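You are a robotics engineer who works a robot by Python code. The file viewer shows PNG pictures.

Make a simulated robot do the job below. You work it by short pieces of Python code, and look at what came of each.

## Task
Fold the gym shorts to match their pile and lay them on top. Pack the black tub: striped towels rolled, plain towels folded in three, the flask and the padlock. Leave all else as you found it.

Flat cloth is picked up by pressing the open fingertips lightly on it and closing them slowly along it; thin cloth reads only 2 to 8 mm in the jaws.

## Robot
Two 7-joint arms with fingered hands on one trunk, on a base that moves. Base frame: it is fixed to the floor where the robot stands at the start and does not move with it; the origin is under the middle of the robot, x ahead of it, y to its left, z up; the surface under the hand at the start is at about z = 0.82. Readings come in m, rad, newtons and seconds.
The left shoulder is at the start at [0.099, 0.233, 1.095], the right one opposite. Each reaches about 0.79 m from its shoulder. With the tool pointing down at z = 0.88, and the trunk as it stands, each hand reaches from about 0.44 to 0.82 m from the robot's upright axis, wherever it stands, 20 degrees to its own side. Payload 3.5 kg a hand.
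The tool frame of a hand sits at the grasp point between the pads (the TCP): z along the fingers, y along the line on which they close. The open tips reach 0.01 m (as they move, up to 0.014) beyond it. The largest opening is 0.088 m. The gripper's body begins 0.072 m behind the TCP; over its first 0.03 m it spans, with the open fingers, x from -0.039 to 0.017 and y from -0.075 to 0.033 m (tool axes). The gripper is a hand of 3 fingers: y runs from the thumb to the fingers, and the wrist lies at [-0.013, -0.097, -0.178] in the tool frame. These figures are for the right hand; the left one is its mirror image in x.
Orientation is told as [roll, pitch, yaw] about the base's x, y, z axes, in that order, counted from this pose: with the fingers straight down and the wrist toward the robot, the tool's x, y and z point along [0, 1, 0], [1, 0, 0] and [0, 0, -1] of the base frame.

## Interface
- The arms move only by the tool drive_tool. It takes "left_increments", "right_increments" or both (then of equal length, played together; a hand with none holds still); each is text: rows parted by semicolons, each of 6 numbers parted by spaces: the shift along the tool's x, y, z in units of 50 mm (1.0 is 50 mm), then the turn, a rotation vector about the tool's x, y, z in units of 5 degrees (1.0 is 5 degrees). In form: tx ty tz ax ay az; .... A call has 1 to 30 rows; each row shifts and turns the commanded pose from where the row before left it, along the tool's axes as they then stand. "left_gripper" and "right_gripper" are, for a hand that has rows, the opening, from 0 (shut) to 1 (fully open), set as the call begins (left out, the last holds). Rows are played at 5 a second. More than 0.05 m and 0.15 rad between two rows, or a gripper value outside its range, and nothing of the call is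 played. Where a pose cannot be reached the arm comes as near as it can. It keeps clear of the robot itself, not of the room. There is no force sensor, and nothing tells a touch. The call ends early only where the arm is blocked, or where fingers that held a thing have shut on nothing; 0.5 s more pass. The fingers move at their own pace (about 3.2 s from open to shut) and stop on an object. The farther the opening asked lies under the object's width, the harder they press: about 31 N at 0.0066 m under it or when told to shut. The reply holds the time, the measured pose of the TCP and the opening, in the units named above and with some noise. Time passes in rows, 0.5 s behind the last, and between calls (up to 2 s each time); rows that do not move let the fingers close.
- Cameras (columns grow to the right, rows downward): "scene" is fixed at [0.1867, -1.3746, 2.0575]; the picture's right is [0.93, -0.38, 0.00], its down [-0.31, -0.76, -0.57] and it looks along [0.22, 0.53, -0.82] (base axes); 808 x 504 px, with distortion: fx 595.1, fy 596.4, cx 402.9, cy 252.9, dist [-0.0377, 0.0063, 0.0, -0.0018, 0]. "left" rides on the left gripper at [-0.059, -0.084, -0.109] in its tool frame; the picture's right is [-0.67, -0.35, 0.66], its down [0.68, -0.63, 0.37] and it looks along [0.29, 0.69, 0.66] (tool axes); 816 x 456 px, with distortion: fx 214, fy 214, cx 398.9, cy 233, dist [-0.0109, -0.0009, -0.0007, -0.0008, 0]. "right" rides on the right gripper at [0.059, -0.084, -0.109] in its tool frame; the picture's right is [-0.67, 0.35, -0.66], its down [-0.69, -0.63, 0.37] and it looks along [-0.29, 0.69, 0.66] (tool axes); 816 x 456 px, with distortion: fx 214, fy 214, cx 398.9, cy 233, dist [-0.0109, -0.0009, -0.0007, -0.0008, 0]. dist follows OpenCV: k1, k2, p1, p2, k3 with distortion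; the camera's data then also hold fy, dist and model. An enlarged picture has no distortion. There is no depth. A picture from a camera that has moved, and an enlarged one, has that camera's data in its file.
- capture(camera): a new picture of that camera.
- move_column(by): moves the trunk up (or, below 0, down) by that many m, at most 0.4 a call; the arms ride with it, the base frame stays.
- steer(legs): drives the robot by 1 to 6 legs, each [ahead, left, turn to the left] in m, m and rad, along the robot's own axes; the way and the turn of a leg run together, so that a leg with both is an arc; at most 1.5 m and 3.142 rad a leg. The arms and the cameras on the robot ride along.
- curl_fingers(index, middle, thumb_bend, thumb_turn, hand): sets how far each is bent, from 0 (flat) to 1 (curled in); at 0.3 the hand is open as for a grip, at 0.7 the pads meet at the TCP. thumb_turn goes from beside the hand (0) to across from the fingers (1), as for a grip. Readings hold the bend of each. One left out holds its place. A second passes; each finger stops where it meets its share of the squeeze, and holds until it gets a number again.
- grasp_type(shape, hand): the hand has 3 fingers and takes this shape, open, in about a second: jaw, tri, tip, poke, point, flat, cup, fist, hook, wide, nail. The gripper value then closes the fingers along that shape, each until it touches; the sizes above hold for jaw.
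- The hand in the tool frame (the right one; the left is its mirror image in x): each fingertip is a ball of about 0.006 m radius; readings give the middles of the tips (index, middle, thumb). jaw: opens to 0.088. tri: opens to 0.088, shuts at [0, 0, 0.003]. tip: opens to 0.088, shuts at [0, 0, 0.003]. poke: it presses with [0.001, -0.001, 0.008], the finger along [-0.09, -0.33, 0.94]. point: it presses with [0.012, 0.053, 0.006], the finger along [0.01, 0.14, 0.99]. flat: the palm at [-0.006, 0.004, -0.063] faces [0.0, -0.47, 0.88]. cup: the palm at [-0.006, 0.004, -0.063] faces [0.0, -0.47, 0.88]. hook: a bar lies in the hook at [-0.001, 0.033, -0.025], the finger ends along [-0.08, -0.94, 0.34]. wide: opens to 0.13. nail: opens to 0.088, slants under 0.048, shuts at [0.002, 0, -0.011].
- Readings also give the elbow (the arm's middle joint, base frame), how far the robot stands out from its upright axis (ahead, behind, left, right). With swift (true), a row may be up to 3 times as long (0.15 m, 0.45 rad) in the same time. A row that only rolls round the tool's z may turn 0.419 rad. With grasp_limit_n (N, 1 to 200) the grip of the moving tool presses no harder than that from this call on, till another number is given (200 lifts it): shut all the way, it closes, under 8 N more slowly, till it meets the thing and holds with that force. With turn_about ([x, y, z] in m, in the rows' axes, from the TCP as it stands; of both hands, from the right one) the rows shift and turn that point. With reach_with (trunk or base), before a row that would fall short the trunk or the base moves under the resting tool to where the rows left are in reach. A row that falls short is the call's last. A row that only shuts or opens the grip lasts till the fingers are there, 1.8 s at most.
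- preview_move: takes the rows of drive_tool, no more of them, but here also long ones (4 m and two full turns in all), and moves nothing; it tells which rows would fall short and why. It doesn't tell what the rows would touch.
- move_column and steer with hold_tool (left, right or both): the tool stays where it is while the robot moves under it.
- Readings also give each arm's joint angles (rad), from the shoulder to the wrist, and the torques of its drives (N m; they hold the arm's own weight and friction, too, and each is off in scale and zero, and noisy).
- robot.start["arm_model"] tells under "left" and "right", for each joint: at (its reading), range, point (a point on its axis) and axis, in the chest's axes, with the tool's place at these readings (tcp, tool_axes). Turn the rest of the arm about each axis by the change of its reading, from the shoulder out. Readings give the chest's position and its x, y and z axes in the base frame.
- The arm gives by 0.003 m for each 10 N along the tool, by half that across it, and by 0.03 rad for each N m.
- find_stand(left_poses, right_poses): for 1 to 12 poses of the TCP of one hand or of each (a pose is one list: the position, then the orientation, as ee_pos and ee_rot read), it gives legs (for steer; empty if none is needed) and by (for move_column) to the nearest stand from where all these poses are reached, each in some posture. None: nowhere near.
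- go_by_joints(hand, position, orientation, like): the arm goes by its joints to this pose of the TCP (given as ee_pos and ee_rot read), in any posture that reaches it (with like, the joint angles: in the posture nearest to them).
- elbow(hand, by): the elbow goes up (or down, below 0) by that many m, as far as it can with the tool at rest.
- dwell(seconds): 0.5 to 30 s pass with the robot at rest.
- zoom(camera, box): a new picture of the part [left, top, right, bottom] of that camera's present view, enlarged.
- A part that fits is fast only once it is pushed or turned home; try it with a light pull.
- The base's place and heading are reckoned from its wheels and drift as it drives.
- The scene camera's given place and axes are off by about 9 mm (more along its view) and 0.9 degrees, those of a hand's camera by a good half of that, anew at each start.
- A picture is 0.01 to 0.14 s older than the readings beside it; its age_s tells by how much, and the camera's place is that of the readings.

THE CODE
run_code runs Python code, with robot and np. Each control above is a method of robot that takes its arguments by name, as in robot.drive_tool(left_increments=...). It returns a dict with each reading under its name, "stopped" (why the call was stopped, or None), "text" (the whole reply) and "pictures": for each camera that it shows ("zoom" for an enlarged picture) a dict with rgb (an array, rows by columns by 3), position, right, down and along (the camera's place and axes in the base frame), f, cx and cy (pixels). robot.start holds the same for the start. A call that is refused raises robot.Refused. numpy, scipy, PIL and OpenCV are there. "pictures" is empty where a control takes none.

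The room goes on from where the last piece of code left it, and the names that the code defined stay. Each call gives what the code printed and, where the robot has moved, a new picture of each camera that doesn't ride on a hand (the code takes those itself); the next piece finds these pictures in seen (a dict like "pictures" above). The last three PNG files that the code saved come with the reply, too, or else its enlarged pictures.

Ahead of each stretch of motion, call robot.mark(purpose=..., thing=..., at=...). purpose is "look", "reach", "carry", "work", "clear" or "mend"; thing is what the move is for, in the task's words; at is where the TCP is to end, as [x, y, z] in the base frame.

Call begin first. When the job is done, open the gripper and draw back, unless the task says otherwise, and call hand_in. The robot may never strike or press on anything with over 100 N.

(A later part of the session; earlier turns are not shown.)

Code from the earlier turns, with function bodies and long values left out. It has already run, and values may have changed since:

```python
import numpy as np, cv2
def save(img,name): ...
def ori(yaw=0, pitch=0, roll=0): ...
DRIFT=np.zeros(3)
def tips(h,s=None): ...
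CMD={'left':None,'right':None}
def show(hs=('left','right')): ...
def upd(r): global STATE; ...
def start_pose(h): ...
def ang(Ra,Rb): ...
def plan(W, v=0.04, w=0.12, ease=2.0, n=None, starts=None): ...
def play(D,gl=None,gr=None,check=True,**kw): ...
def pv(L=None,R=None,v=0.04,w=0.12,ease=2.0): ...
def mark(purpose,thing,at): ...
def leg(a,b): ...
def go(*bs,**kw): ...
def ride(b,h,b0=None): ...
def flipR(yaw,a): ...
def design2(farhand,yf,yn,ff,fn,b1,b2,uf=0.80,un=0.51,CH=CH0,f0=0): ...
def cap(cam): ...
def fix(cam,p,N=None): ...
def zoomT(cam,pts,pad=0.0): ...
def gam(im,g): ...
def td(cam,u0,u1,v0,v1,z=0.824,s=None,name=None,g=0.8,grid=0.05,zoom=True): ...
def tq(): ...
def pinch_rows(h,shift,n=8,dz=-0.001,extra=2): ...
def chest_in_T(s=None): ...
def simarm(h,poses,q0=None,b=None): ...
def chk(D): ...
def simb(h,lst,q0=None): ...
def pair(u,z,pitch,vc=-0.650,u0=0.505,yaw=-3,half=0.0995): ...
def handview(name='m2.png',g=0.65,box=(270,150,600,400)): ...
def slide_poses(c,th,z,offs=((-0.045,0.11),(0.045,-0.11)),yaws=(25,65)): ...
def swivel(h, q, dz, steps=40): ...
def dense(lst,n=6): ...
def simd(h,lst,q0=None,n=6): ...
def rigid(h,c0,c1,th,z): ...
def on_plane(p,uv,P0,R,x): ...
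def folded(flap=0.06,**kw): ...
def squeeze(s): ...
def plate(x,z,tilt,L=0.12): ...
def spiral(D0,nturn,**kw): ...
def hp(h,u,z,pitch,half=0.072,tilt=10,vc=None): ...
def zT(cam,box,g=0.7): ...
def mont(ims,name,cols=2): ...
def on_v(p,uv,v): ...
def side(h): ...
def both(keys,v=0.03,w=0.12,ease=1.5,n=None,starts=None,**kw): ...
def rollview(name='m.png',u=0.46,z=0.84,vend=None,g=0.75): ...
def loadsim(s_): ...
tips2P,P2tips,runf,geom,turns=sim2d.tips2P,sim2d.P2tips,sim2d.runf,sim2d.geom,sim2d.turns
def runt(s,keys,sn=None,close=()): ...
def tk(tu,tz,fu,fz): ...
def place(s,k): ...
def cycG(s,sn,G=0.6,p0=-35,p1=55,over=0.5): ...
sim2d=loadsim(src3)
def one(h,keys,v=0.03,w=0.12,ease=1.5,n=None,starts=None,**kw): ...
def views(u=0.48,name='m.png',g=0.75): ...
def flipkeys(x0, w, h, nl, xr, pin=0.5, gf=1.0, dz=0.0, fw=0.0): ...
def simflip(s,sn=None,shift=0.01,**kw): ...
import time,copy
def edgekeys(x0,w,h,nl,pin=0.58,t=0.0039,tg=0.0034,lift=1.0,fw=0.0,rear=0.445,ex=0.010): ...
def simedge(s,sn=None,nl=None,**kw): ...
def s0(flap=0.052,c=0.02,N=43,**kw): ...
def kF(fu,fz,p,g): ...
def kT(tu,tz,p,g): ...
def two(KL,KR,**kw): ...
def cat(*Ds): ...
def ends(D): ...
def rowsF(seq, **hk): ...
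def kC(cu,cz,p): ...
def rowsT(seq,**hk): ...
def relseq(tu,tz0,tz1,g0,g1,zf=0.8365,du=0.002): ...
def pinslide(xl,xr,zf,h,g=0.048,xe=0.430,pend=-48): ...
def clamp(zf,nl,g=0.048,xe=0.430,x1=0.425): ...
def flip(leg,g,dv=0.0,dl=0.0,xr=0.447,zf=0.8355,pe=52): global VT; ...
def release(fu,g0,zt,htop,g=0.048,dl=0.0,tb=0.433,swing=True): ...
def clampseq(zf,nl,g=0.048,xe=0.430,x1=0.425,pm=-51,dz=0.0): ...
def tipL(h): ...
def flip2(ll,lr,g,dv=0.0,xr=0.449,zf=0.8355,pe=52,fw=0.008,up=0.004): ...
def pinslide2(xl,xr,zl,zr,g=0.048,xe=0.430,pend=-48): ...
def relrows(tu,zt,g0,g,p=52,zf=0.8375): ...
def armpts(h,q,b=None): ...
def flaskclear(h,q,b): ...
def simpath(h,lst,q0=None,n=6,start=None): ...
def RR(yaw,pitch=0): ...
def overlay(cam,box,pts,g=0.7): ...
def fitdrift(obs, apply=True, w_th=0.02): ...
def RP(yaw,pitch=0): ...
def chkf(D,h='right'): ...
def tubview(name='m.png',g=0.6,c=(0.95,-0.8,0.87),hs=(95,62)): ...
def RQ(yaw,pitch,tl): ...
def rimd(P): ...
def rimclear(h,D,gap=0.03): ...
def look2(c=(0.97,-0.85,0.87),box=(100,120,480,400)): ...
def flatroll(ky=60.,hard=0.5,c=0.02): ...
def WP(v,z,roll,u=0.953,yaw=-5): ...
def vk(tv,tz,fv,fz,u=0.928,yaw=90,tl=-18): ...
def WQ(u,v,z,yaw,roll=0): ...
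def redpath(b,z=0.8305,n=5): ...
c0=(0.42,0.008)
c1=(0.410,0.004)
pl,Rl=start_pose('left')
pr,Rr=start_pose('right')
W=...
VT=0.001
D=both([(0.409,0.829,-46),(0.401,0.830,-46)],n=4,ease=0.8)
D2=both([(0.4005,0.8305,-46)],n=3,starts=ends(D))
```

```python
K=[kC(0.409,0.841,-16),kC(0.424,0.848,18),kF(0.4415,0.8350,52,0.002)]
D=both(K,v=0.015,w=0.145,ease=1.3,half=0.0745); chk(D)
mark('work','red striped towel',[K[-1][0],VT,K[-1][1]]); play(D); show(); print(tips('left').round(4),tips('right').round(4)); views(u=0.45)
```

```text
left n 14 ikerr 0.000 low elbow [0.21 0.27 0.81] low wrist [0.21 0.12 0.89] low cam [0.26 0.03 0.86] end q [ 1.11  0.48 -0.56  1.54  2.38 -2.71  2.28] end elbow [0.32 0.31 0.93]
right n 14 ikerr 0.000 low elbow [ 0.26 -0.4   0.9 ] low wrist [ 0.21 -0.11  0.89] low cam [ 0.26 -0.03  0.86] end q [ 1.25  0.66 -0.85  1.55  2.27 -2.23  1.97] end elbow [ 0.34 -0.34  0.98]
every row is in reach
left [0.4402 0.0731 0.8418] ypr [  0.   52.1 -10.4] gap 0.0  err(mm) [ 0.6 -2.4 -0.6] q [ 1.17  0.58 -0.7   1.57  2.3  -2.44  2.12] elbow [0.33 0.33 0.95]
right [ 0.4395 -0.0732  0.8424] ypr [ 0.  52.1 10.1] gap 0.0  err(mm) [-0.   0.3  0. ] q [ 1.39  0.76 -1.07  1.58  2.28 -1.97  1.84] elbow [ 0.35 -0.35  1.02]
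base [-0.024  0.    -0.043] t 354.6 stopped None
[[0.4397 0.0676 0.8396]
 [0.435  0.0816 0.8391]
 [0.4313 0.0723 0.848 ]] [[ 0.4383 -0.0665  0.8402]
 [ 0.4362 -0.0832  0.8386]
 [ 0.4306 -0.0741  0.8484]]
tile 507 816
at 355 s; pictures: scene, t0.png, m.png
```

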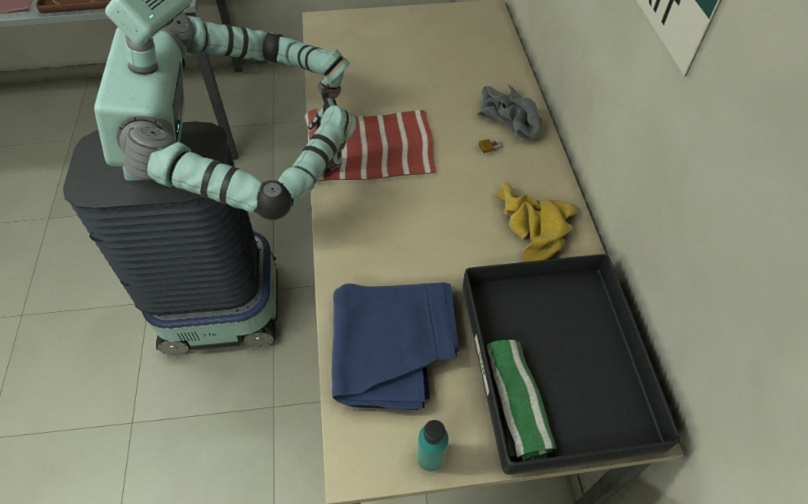

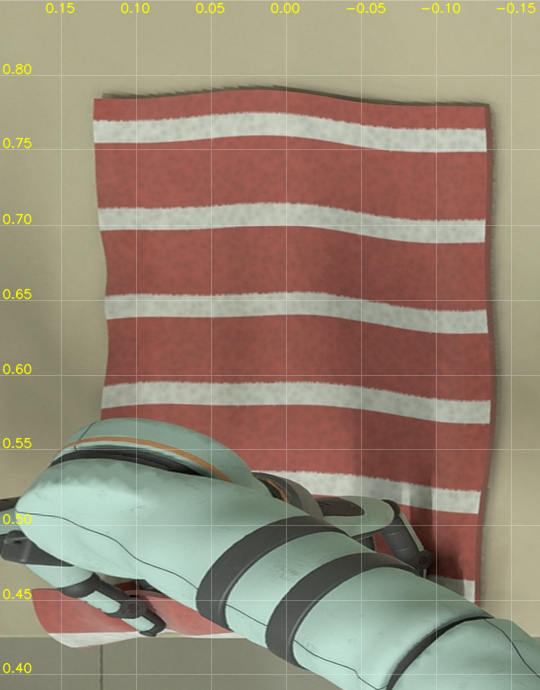

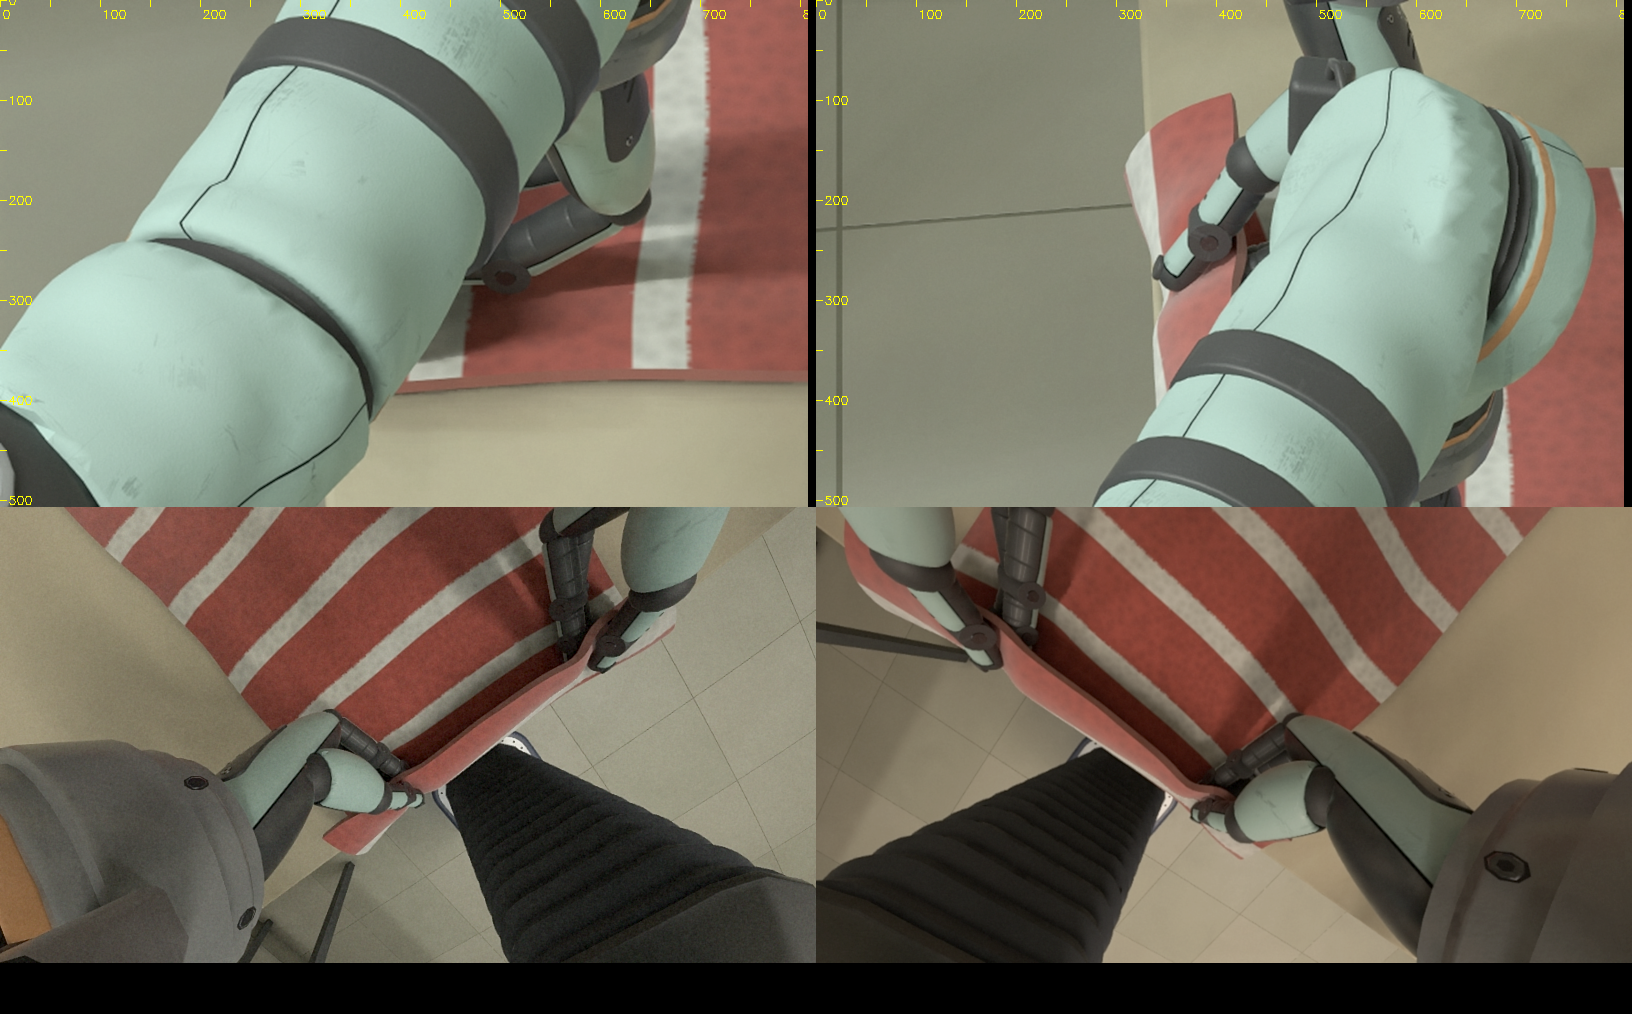

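```python
sn=[]
for ky,hard in ((60,0.5),(25,0.3)):
    s=sim2d.Sim(x0=0.372,N=43,c=0.02,ky=ky,hard=hard); s.kc=3000.; s.xe=0.428
    s.P=np.array([0.403,0.009,-46,0.016]); s.H=sim2d.hand(*s.P); s.X[:,1]=np.where(s.X[:,0]<0.42,0.0025+0.5*(0.42-s.X[:,0])*0.0,0.0025)
    def zz(k): return (k[0],k[1]-0.82,k[2])
    sim2d.runf(s,[(0.5,0.403,0.008,-46,0.0025),(0.5,*zz(K[0]),0.0025),(0.5,*zz(K[1]),0.0025),(0.5,*zz(K[2]),0.0025)],None); sn.append((s.X.copy(),s.H))
    for fwd in (0.004,0.012):
        s2=copy.deepcopy(s); fu=0.4415+fwd+0.004; T=sim2d.fromF(fu,0.0150,22,0.0025)
        sim2d.runt(s2,[T,(T[0]+0.002,0.0135,T[0]+0.028,0.0145),(T[0]+0.003,0.0135,T[0]+0.058,0.0145)],sn)
        P=s2.P.copy(); sim2d.runf(s2,[(0.5,P[0],P[1]+0.04,P[2],P[3]),(0.8,P[0],P[1]+0.05,P[2],P[3])]); sn.append((s2.X.copy(),None)); print(ky,fwd,np.round(geom(s2),3),round(turns(s2),2))
save(sim2d.draw(sn,cols=9,S=1400,w=0.15,h=0.09),'m.png')
```

```text
60 0.004 [0.421 0.474 0.014] 0.55
60 0.012 [0.429 0.483 0.016] 0.54
25 0.004 [0.421 0.476 0.012] 0.52
25 0.012 [0.43  0.484 0.015] 0.52
at 355 s; pictures: m.png
```

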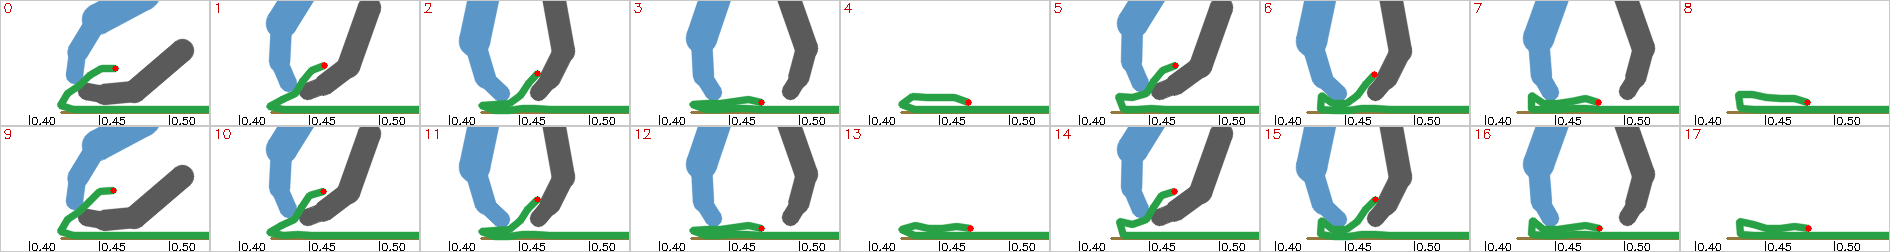

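```python
HK=dict(half=0.0735)
def release3(fu,g0,zt,g=0.048,dl=0.0,zf=0.8355,p0=52):
    L=g0+0.012; p1=max(22,np.degrees(np.arcsin(min(0.8,(zt+0.004-zf)/L))))
    D0=two([kF(fu+dl,zf,p1,g0)],[kF(fu,zf,p1,g0)],v=0.02,w=0.145,ease=0.5,**HK)
    tu=sim2d.fromF(fu,zf,p1,g0)[0]; n=int(np.ceil((g-g0+0.002)/0.0055)); seq=[]; p=p1
    for k in range(1,n+1):
        gk=min(g,g0-0.002+0.0055*k); L=gk+0.012; tz=zt+0.002*max(0,1-(k-1)/2); p=max(p-8.2,np.degrees(np.arcsin(min(0.9,(tz-zf-0.001)/L))))
        seq.append((tu+0.001*min(2,k-1),max(tz,min(zf,zt)+L*np.sin(np.radians(max(p,0)))),p,gk))
    return D0,rowsT({'left':[(e[0]+dl,)+e[1:] for e in seq],'right':seq},**HK),tu
D0,D1,tu=release3(0.4455,0.003,0.8335); print(tu)
g=0.048
D2=both([kT(tu,0.848,-5,g),kT(0.412,0.848,-10,g),kT(0.394,0.834,-20,g)],v=0.016,w=0.12,ease=1.2,starts=ends(D1),**HK); chk(cat(D0,D1,D2))
play(D0); play(cat(D1,D2),gl=g/0.088,gr=g/0.088); show(); views(u=0.45)
```

```text
0.4315922421814982
left n 19 ikerr 0.000 low elbow [0.22 0.37 0.84] low wrist [0.27 0.12 0.98] low cam [0.3  0.04 0.93] end q [ 0.65  0.58 -0.79  2.44  0.57 -2.01  1.82] end elbow [0.22 0.37 0.84]
right n 19 ikerr 0.000 low elbow [ 0.29 -0.4   0.95] low wrist [ 0.27 -0.12  0.98] low cam [ 0.3  -0.03  0.93] end q [ 1.05  0.85 -1.18  2.46  0.73 -2.01  2.31] end elbow [ 0.29 -0.4   0.95]
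every row is in reach
left [0.4213 0.0716 0.8456] ypr [  0.3 -19.8 -10.3] gap 0.0481  err(mm) [ 0.2 -2.9 -1.5] q [ 0.67  0.58 -0.81  2.44  0.58 -2.02  1.86] elbow [0.22 0.37 0.85]
right [ 0.422  -0.0726  0.8469] ypr [ -0.1 -19.9  10.1] gap 0.0476  err(mm) [ 0.8 -0.1 -0.2] q [ 1.03  0.84 -1.16  2.46  0.73 -2.02  2.3 ] elbow [ 0.29 -0.4   0.95]
base [-0.024  0.    -0.043] t 359.8 stopped None
tile 507 816
at 360 s; pictures: scene, t0.png, m.png
```

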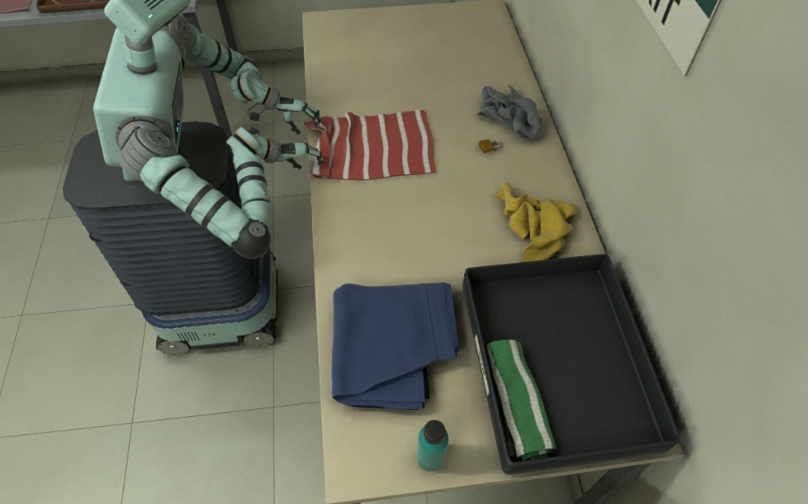

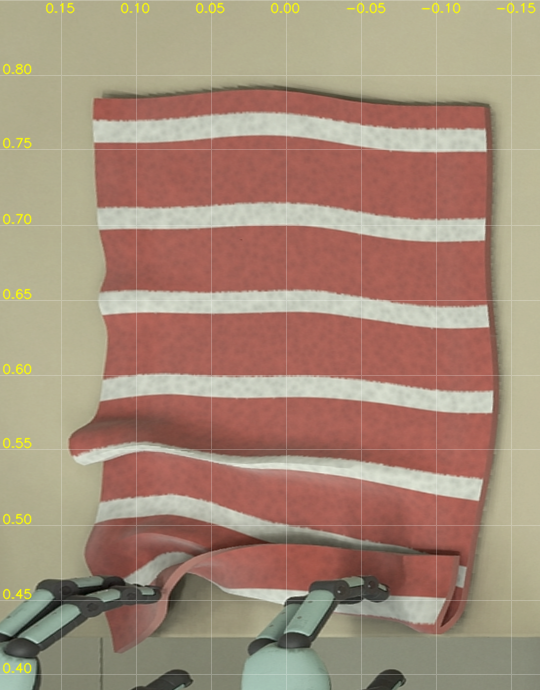

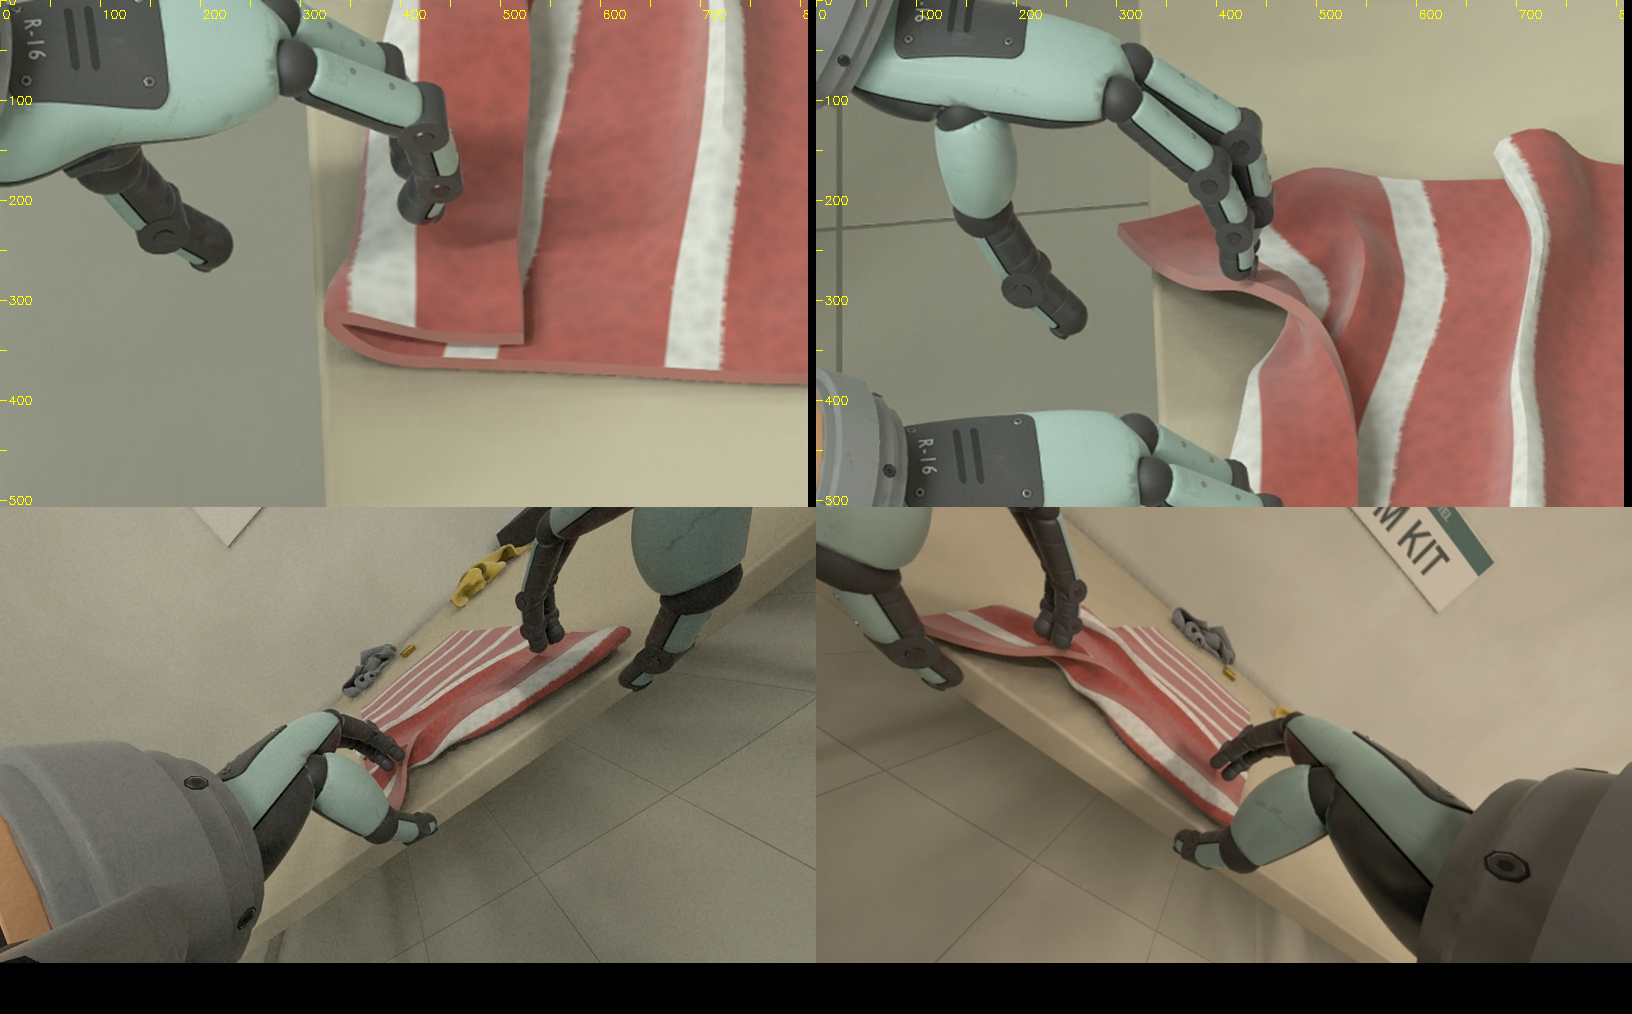

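```python
g=0.048
KL=[kF(0.456,0.868,-20,g),kF(0.464,0.852,-16,g),kF(0.464,0.8305,-8,g),kF(0.446,0.8305,-28,g),kF(0.429,0.8305,-48,g)]
VL=[0.088,0.098,0.098,0.098,0.097]
KR=[kF(0.455,0.852,-18,g),kF(0.461,0.846,-14,g),kF(0.461,0.8335,-8,g),kF(0.456,0.8335,-10,g),kF(0.451,0.8335,-12,g)]
D=plan({'left':[(np.array([k[0],v,k[1]]),ori(0,k[2],-10)) for k,v in zip(KL,VL)],'right':[hp('right',*k,**HK) for k in KR]},v=[0.014,0.014,0.009,0.011,0.011],w=0.12,ease=1.2); chk(D)
mark('mend','red striped towel',D['left'][-1][0]); play(D); show(); print(tips('left').round(4),tips('right').round(4)); views(u=0.45)
```

```text
left n 12 ikerr 0.000 low elbow [0.16 0.42 0.85] low wrist [0.21 0.14 0.85] low cam [0.26 0.06 0.83] end q [ 0.47  0.77 -1.14  2.33 -0.49 -1.53  2.01] end elbow [0.16 0.42 0.85]
right n 12 ikerr 0.000 low elbow [ 0.29 -0.4   0.95] low wrist [ 0.27 -0.12  0.98] low cam [ 0.31 -0.03  0.93] end q [ 1.05  0.86 -1.14  2.4   0.86 -1.93  2.26] end elbow [ 0.29 -0.4   0.95]
every row is in reach
left [0.4071 0.0948 0.8096] ypr [  0.2 -47.8  -9.9] gap 0.0476  err(mm) [ 0.4 -2.2 -0.6] q [ 0.49  0.77 -1.16  2.33 -0.48 -1.56  2.01] elbow [0.16 0.42 0.85]
right [ 0.4221 -0.0722  0.8311] ypr [  0.  -12.1  10. ] gap 0.0476  err(mm) [1.1 0.3 0.9] q [ 1.06  0.86 -1.13  2.4   0.88 -1.95  2.27] elbow [ 0.29 -0.4   0.95]
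base [-0.024  0.    -0.043] t 362.6 stopped None
[[0.4297 0.0888 0.831 ]
 [0.4306 0.1035 0.8288]
 [0.3879 0.0945 0.7853]] [[ 0.4514 -0.0669  0.8353]
 [ 0.4526 -0.0813  0.8322]
 [ 0.3919 -0.0721  0.8228]]
tile 507 816
at 363 s; pictures: scene, t0.png, m.png
```

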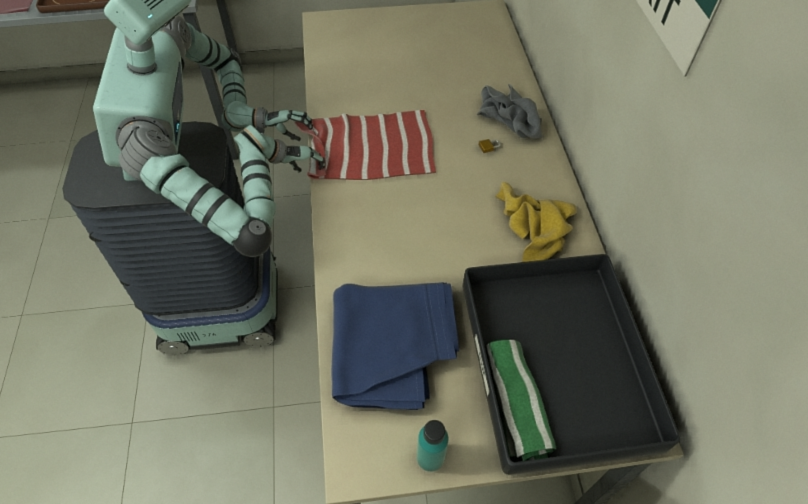

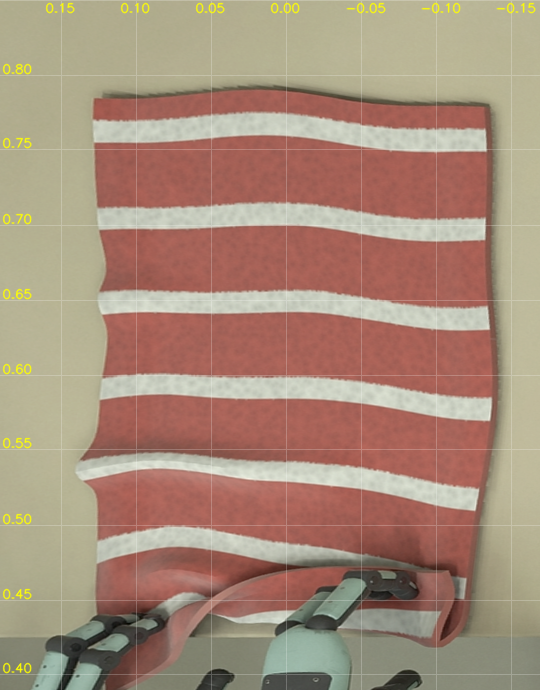

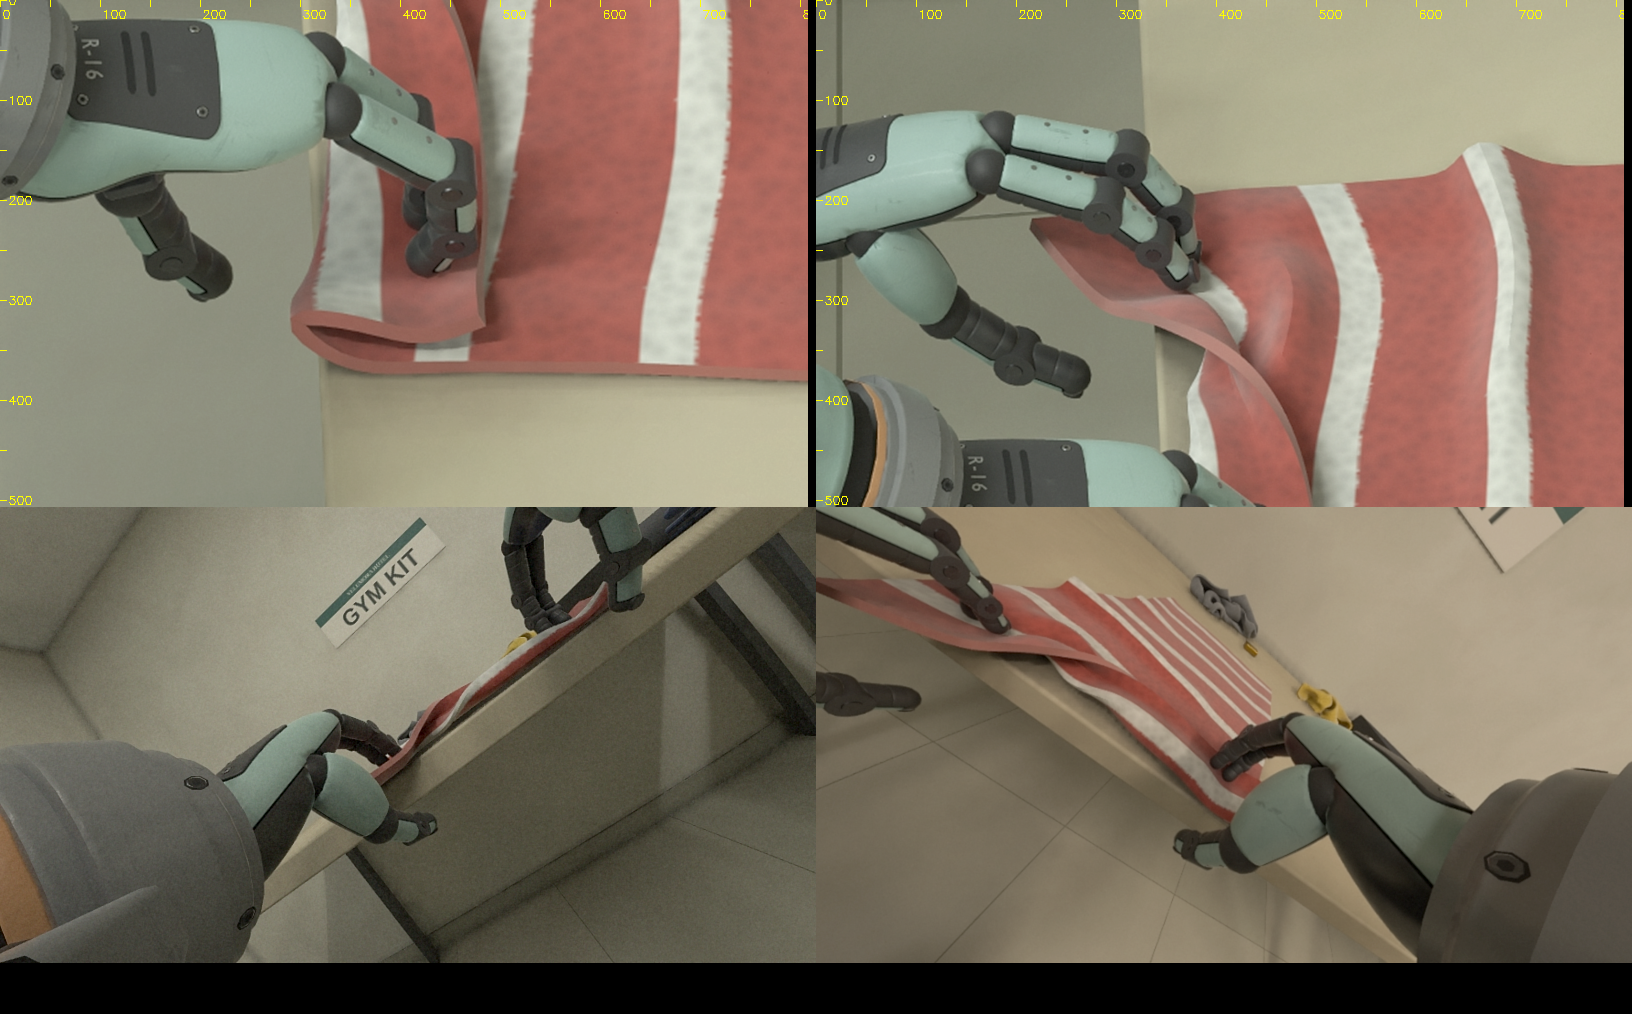

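```python
import inspect
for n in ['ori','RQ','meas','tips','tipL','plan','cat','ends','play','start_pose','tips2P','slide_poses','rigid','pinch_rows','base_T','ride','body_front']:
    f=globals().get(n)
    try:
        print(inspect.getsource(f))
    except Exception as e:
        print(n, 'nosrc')
show(); print(HK, VT)
views()
```

```text
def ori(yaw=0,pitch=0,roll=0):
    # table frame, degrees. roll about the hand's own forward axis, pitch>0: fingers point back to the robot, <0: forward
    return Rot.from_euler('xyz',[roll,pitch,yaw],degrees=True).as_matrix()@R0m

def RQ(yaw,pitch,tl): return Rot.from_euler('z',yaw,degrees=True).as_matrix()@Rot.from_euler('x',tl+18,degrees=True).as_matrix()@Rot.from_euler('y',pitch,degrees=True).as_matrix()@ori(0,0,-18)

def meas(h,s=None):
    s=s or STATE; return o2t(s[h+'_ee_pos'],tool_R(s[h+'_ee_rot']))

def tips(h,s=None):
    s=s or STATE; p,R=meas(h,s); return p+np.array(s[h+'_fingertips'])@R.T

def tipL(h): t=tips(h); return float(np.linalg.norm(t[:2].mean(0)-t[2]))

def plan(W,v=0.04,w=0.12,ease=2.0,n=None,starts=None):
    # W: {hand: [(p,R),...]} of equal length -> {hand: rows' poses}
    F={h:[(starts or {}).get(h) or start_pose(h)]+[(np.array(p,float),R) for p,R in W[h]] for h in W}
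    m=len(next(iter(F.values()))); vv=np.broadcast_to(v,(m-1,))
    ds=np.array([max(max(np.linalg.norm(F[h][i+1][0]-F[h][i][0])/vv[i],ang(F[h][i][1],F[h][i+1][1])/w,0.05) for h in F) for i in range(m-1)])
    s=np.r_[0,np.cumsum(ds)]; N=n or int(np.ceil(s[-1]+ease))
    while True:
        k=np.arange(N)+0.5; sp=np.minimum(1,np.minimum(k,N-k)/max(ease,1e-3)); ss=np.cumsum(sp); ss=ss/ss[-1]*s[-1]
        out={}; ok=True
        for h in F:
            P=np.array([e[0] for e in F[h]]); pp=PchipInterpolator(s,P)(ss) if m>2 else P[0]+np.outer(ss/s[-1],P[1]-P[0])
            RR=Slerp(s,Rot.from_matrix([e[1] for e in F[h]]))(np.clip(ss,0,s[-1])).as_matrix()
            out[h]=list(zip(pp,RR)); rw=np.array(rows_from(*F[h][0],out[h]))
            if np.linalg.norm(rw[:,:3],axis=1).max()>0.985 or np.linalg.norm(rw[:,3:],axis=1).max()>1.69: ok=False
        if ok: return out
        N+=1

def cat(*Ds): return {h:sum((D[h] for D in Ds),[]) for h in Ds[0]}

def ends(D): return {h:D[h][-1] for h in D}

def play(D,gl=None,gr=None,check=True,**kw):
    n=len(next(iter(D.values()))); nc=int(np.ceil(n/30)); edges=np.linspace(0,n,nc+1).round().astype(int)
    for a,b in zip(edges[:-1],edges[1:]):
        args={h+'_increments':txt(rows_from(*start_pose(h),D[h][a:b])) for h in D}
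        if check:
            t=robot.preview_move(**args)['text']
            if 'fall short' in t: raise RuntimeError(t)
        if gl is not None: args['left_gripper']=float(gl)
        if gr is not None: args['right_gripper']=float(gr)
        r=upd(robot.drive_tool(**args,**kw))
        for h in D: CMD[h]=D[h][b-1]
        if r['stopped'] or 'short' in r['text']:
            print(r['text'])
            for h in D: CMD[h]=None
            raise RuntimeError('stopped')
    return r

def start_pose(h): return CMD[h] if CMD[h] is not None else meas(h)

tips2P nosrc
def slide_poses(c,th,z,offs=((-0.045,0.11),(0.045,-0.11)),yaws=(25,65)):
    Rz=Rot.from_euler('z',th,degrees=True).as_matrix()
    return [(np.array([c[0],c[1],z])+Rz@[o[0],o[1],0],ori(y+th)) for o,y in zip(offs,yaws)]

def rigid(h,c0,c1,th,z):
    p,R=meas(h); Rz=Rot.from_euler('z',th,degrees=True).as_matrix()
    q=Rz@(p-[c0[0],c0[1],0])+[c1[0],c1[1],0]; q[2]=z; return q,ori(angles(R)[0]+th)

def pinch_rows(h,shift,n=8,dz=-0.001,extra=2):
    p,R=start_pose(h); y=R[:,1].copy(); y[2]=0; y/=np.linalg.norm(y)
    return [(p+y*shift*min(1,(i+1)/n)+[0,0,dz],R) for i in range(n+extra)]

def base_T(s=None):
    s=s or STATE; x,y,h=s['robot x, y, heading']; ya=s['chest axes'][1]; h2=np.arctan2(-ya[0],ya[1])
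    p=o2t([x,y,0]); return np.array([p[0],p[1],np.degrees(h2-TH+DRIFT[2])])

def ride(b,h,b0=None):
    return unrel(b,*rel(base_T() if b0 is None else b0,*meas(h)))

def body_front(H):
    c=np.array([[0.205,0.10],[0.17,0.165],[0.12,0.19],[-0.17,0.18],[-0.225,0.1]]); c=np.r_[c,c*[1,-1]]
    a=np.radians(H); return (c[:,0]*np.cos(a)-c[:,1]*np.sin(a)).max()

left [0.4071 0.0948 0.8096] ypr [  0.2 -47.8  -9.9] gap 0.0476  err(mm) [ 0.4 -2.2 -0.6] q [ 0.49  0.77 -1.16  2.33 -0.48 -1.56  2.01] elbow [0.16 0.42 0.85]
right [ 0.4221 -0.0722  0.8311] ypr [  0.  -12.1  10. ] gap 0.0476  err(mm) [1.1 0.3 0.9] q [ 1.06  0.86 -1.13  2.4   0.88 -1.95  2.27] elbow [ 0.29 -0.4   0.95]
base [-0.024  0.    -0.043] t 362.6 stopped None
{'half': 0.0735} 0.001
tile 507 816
at 363 s; pictures: t0.png, m.png
```

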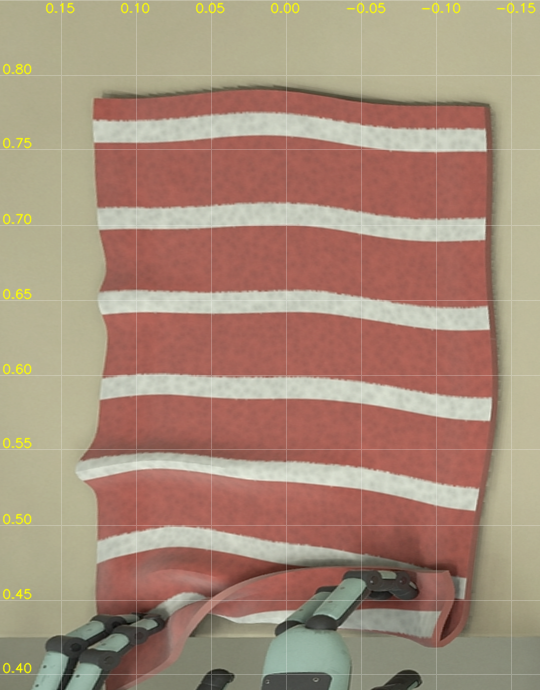

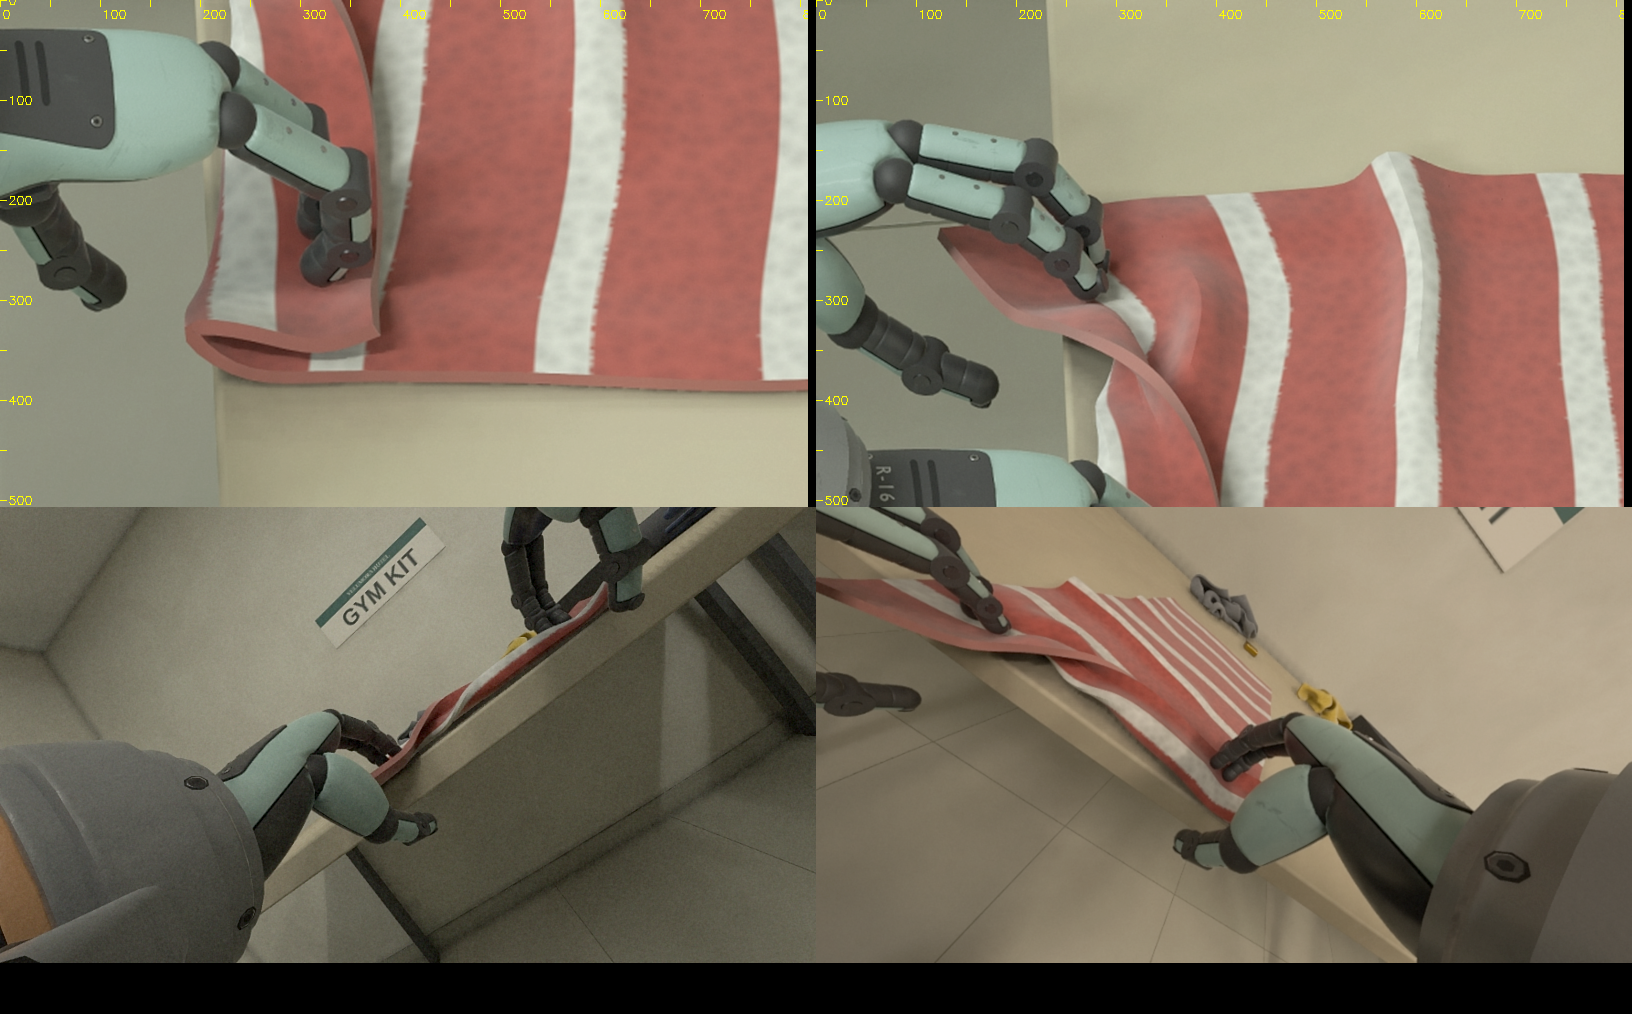

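```python
mark('mend','red striped towel',(0.402,0.096,0.83))
HL=dict(half=0.095)
D=rowsF({'left':clampseq(0.830,1,pm=-53,x1=0.424)},**HL)
play(D,gl=0,grasp_limit_n=8)
print(tipL('left'),tips('left').round(4))
D=one('left',[kC(0.412,0.829,-42),kC(0.398,0.831,-36)],v=0.008,w=0.1,ease=1.0,**HL)
play(D)
print(tipL('left'),tips('left').round(4)); show(); views()
```

```text
0.014409198450989607 [[0.4209 0.0869 0.8298]
 [0.4251 0.1021 0.8278]
 [0.4117 0.0936 0.8199]]
0.01207362828647626 [[0.4008 0.0886 0.831 ]
 [0.4013 0.1024 0.8306]
 [0.3909 0.0937 0.8246]]
left [0.3965 0.0932 0.8324] ypr [  0.  -35.9  -9.8] gap 0.0  err(mm) [ 0.3 -2.8 -1. ] q [ 0.49  0.72 -1.01  2.49 -0.06 -1.72  1.84] elbow [0.16 0.41 0.84]
right [ 0.4217 -0.0726  0.8312] ypr [  0.  -12.1  10. ] gap 0.0473  err(mm) [ 0.7 -0.1  1. ] q [ 1.06  0.86 -1.13  2.41  0.88 -1.95  2.27] elbow [ 0.29 -0.4   0.95]
base [-0.024  0.    -0.043] t 366.4 stopped None
tile 507 816
at 366 s; pictures: scene, t0.png, m.png
```

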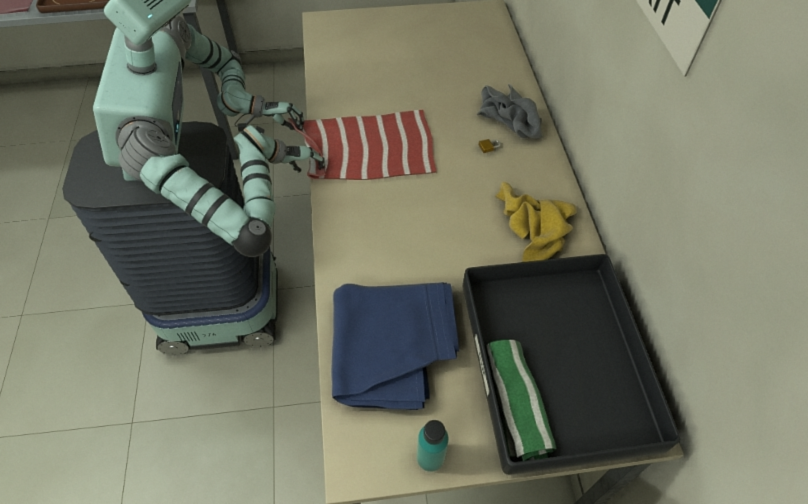

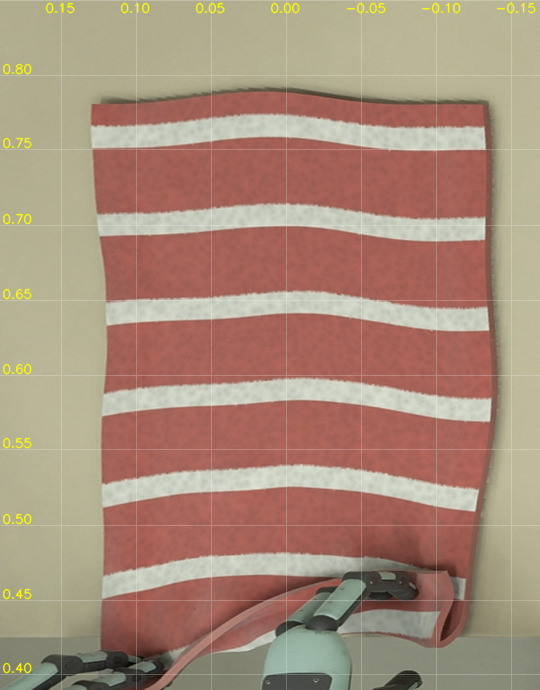

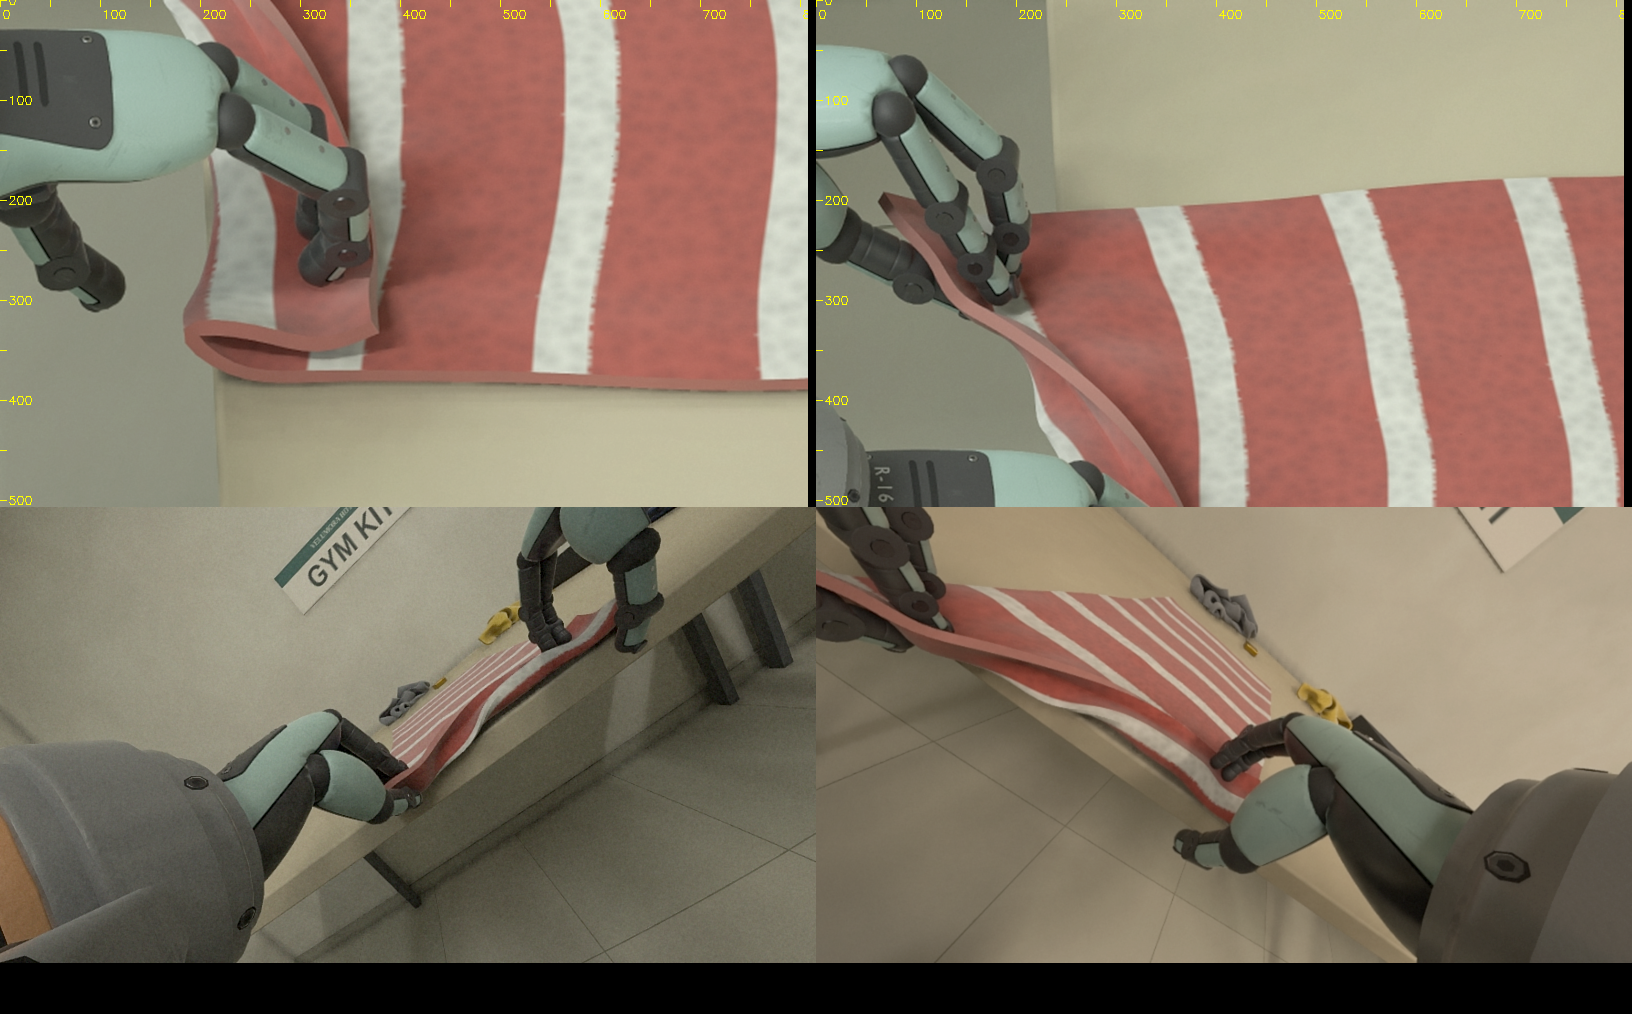

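```python
mark('work','red striped towel',(0.441,0.094,0.84))
D=one('left',[kC(0.404,0.842,-12),kC(0.420,0.850,20),kF(0.440,0.8405,48,0.001)],v=0.012,w=0.145,ease=1.2,**HL)
play(D)
print(tipL('left'),tips('left').round(4)); show(); views()
```

```text
Traceback (most recent call last):
  File "code173", line 3, in <module>
    play(D)
    ~~~~^^^
  File "code16", line 53, in play
    if 'fall short' in t: raise RuntimeError(t)
                          ^^^^^^^^^^^^^^^^^^^^^
RuntimeError: left hand would fall short: row 7, 8, 9, 10, 11 (row 7: the arm would meet the robot's body; short by 0.005 m and 0.122 rad; another posture of the arm reaches the last pose; with reach_with the robot looks for a place from which the rows are in reach)
left fingertips at the last pose, as now bent (base frame): [[0.464, -0.058, 0.841], [0.466, -0.046, 0.841], [0.458, -0.051, 0.85]]
at 366 s; pictures: scene
```

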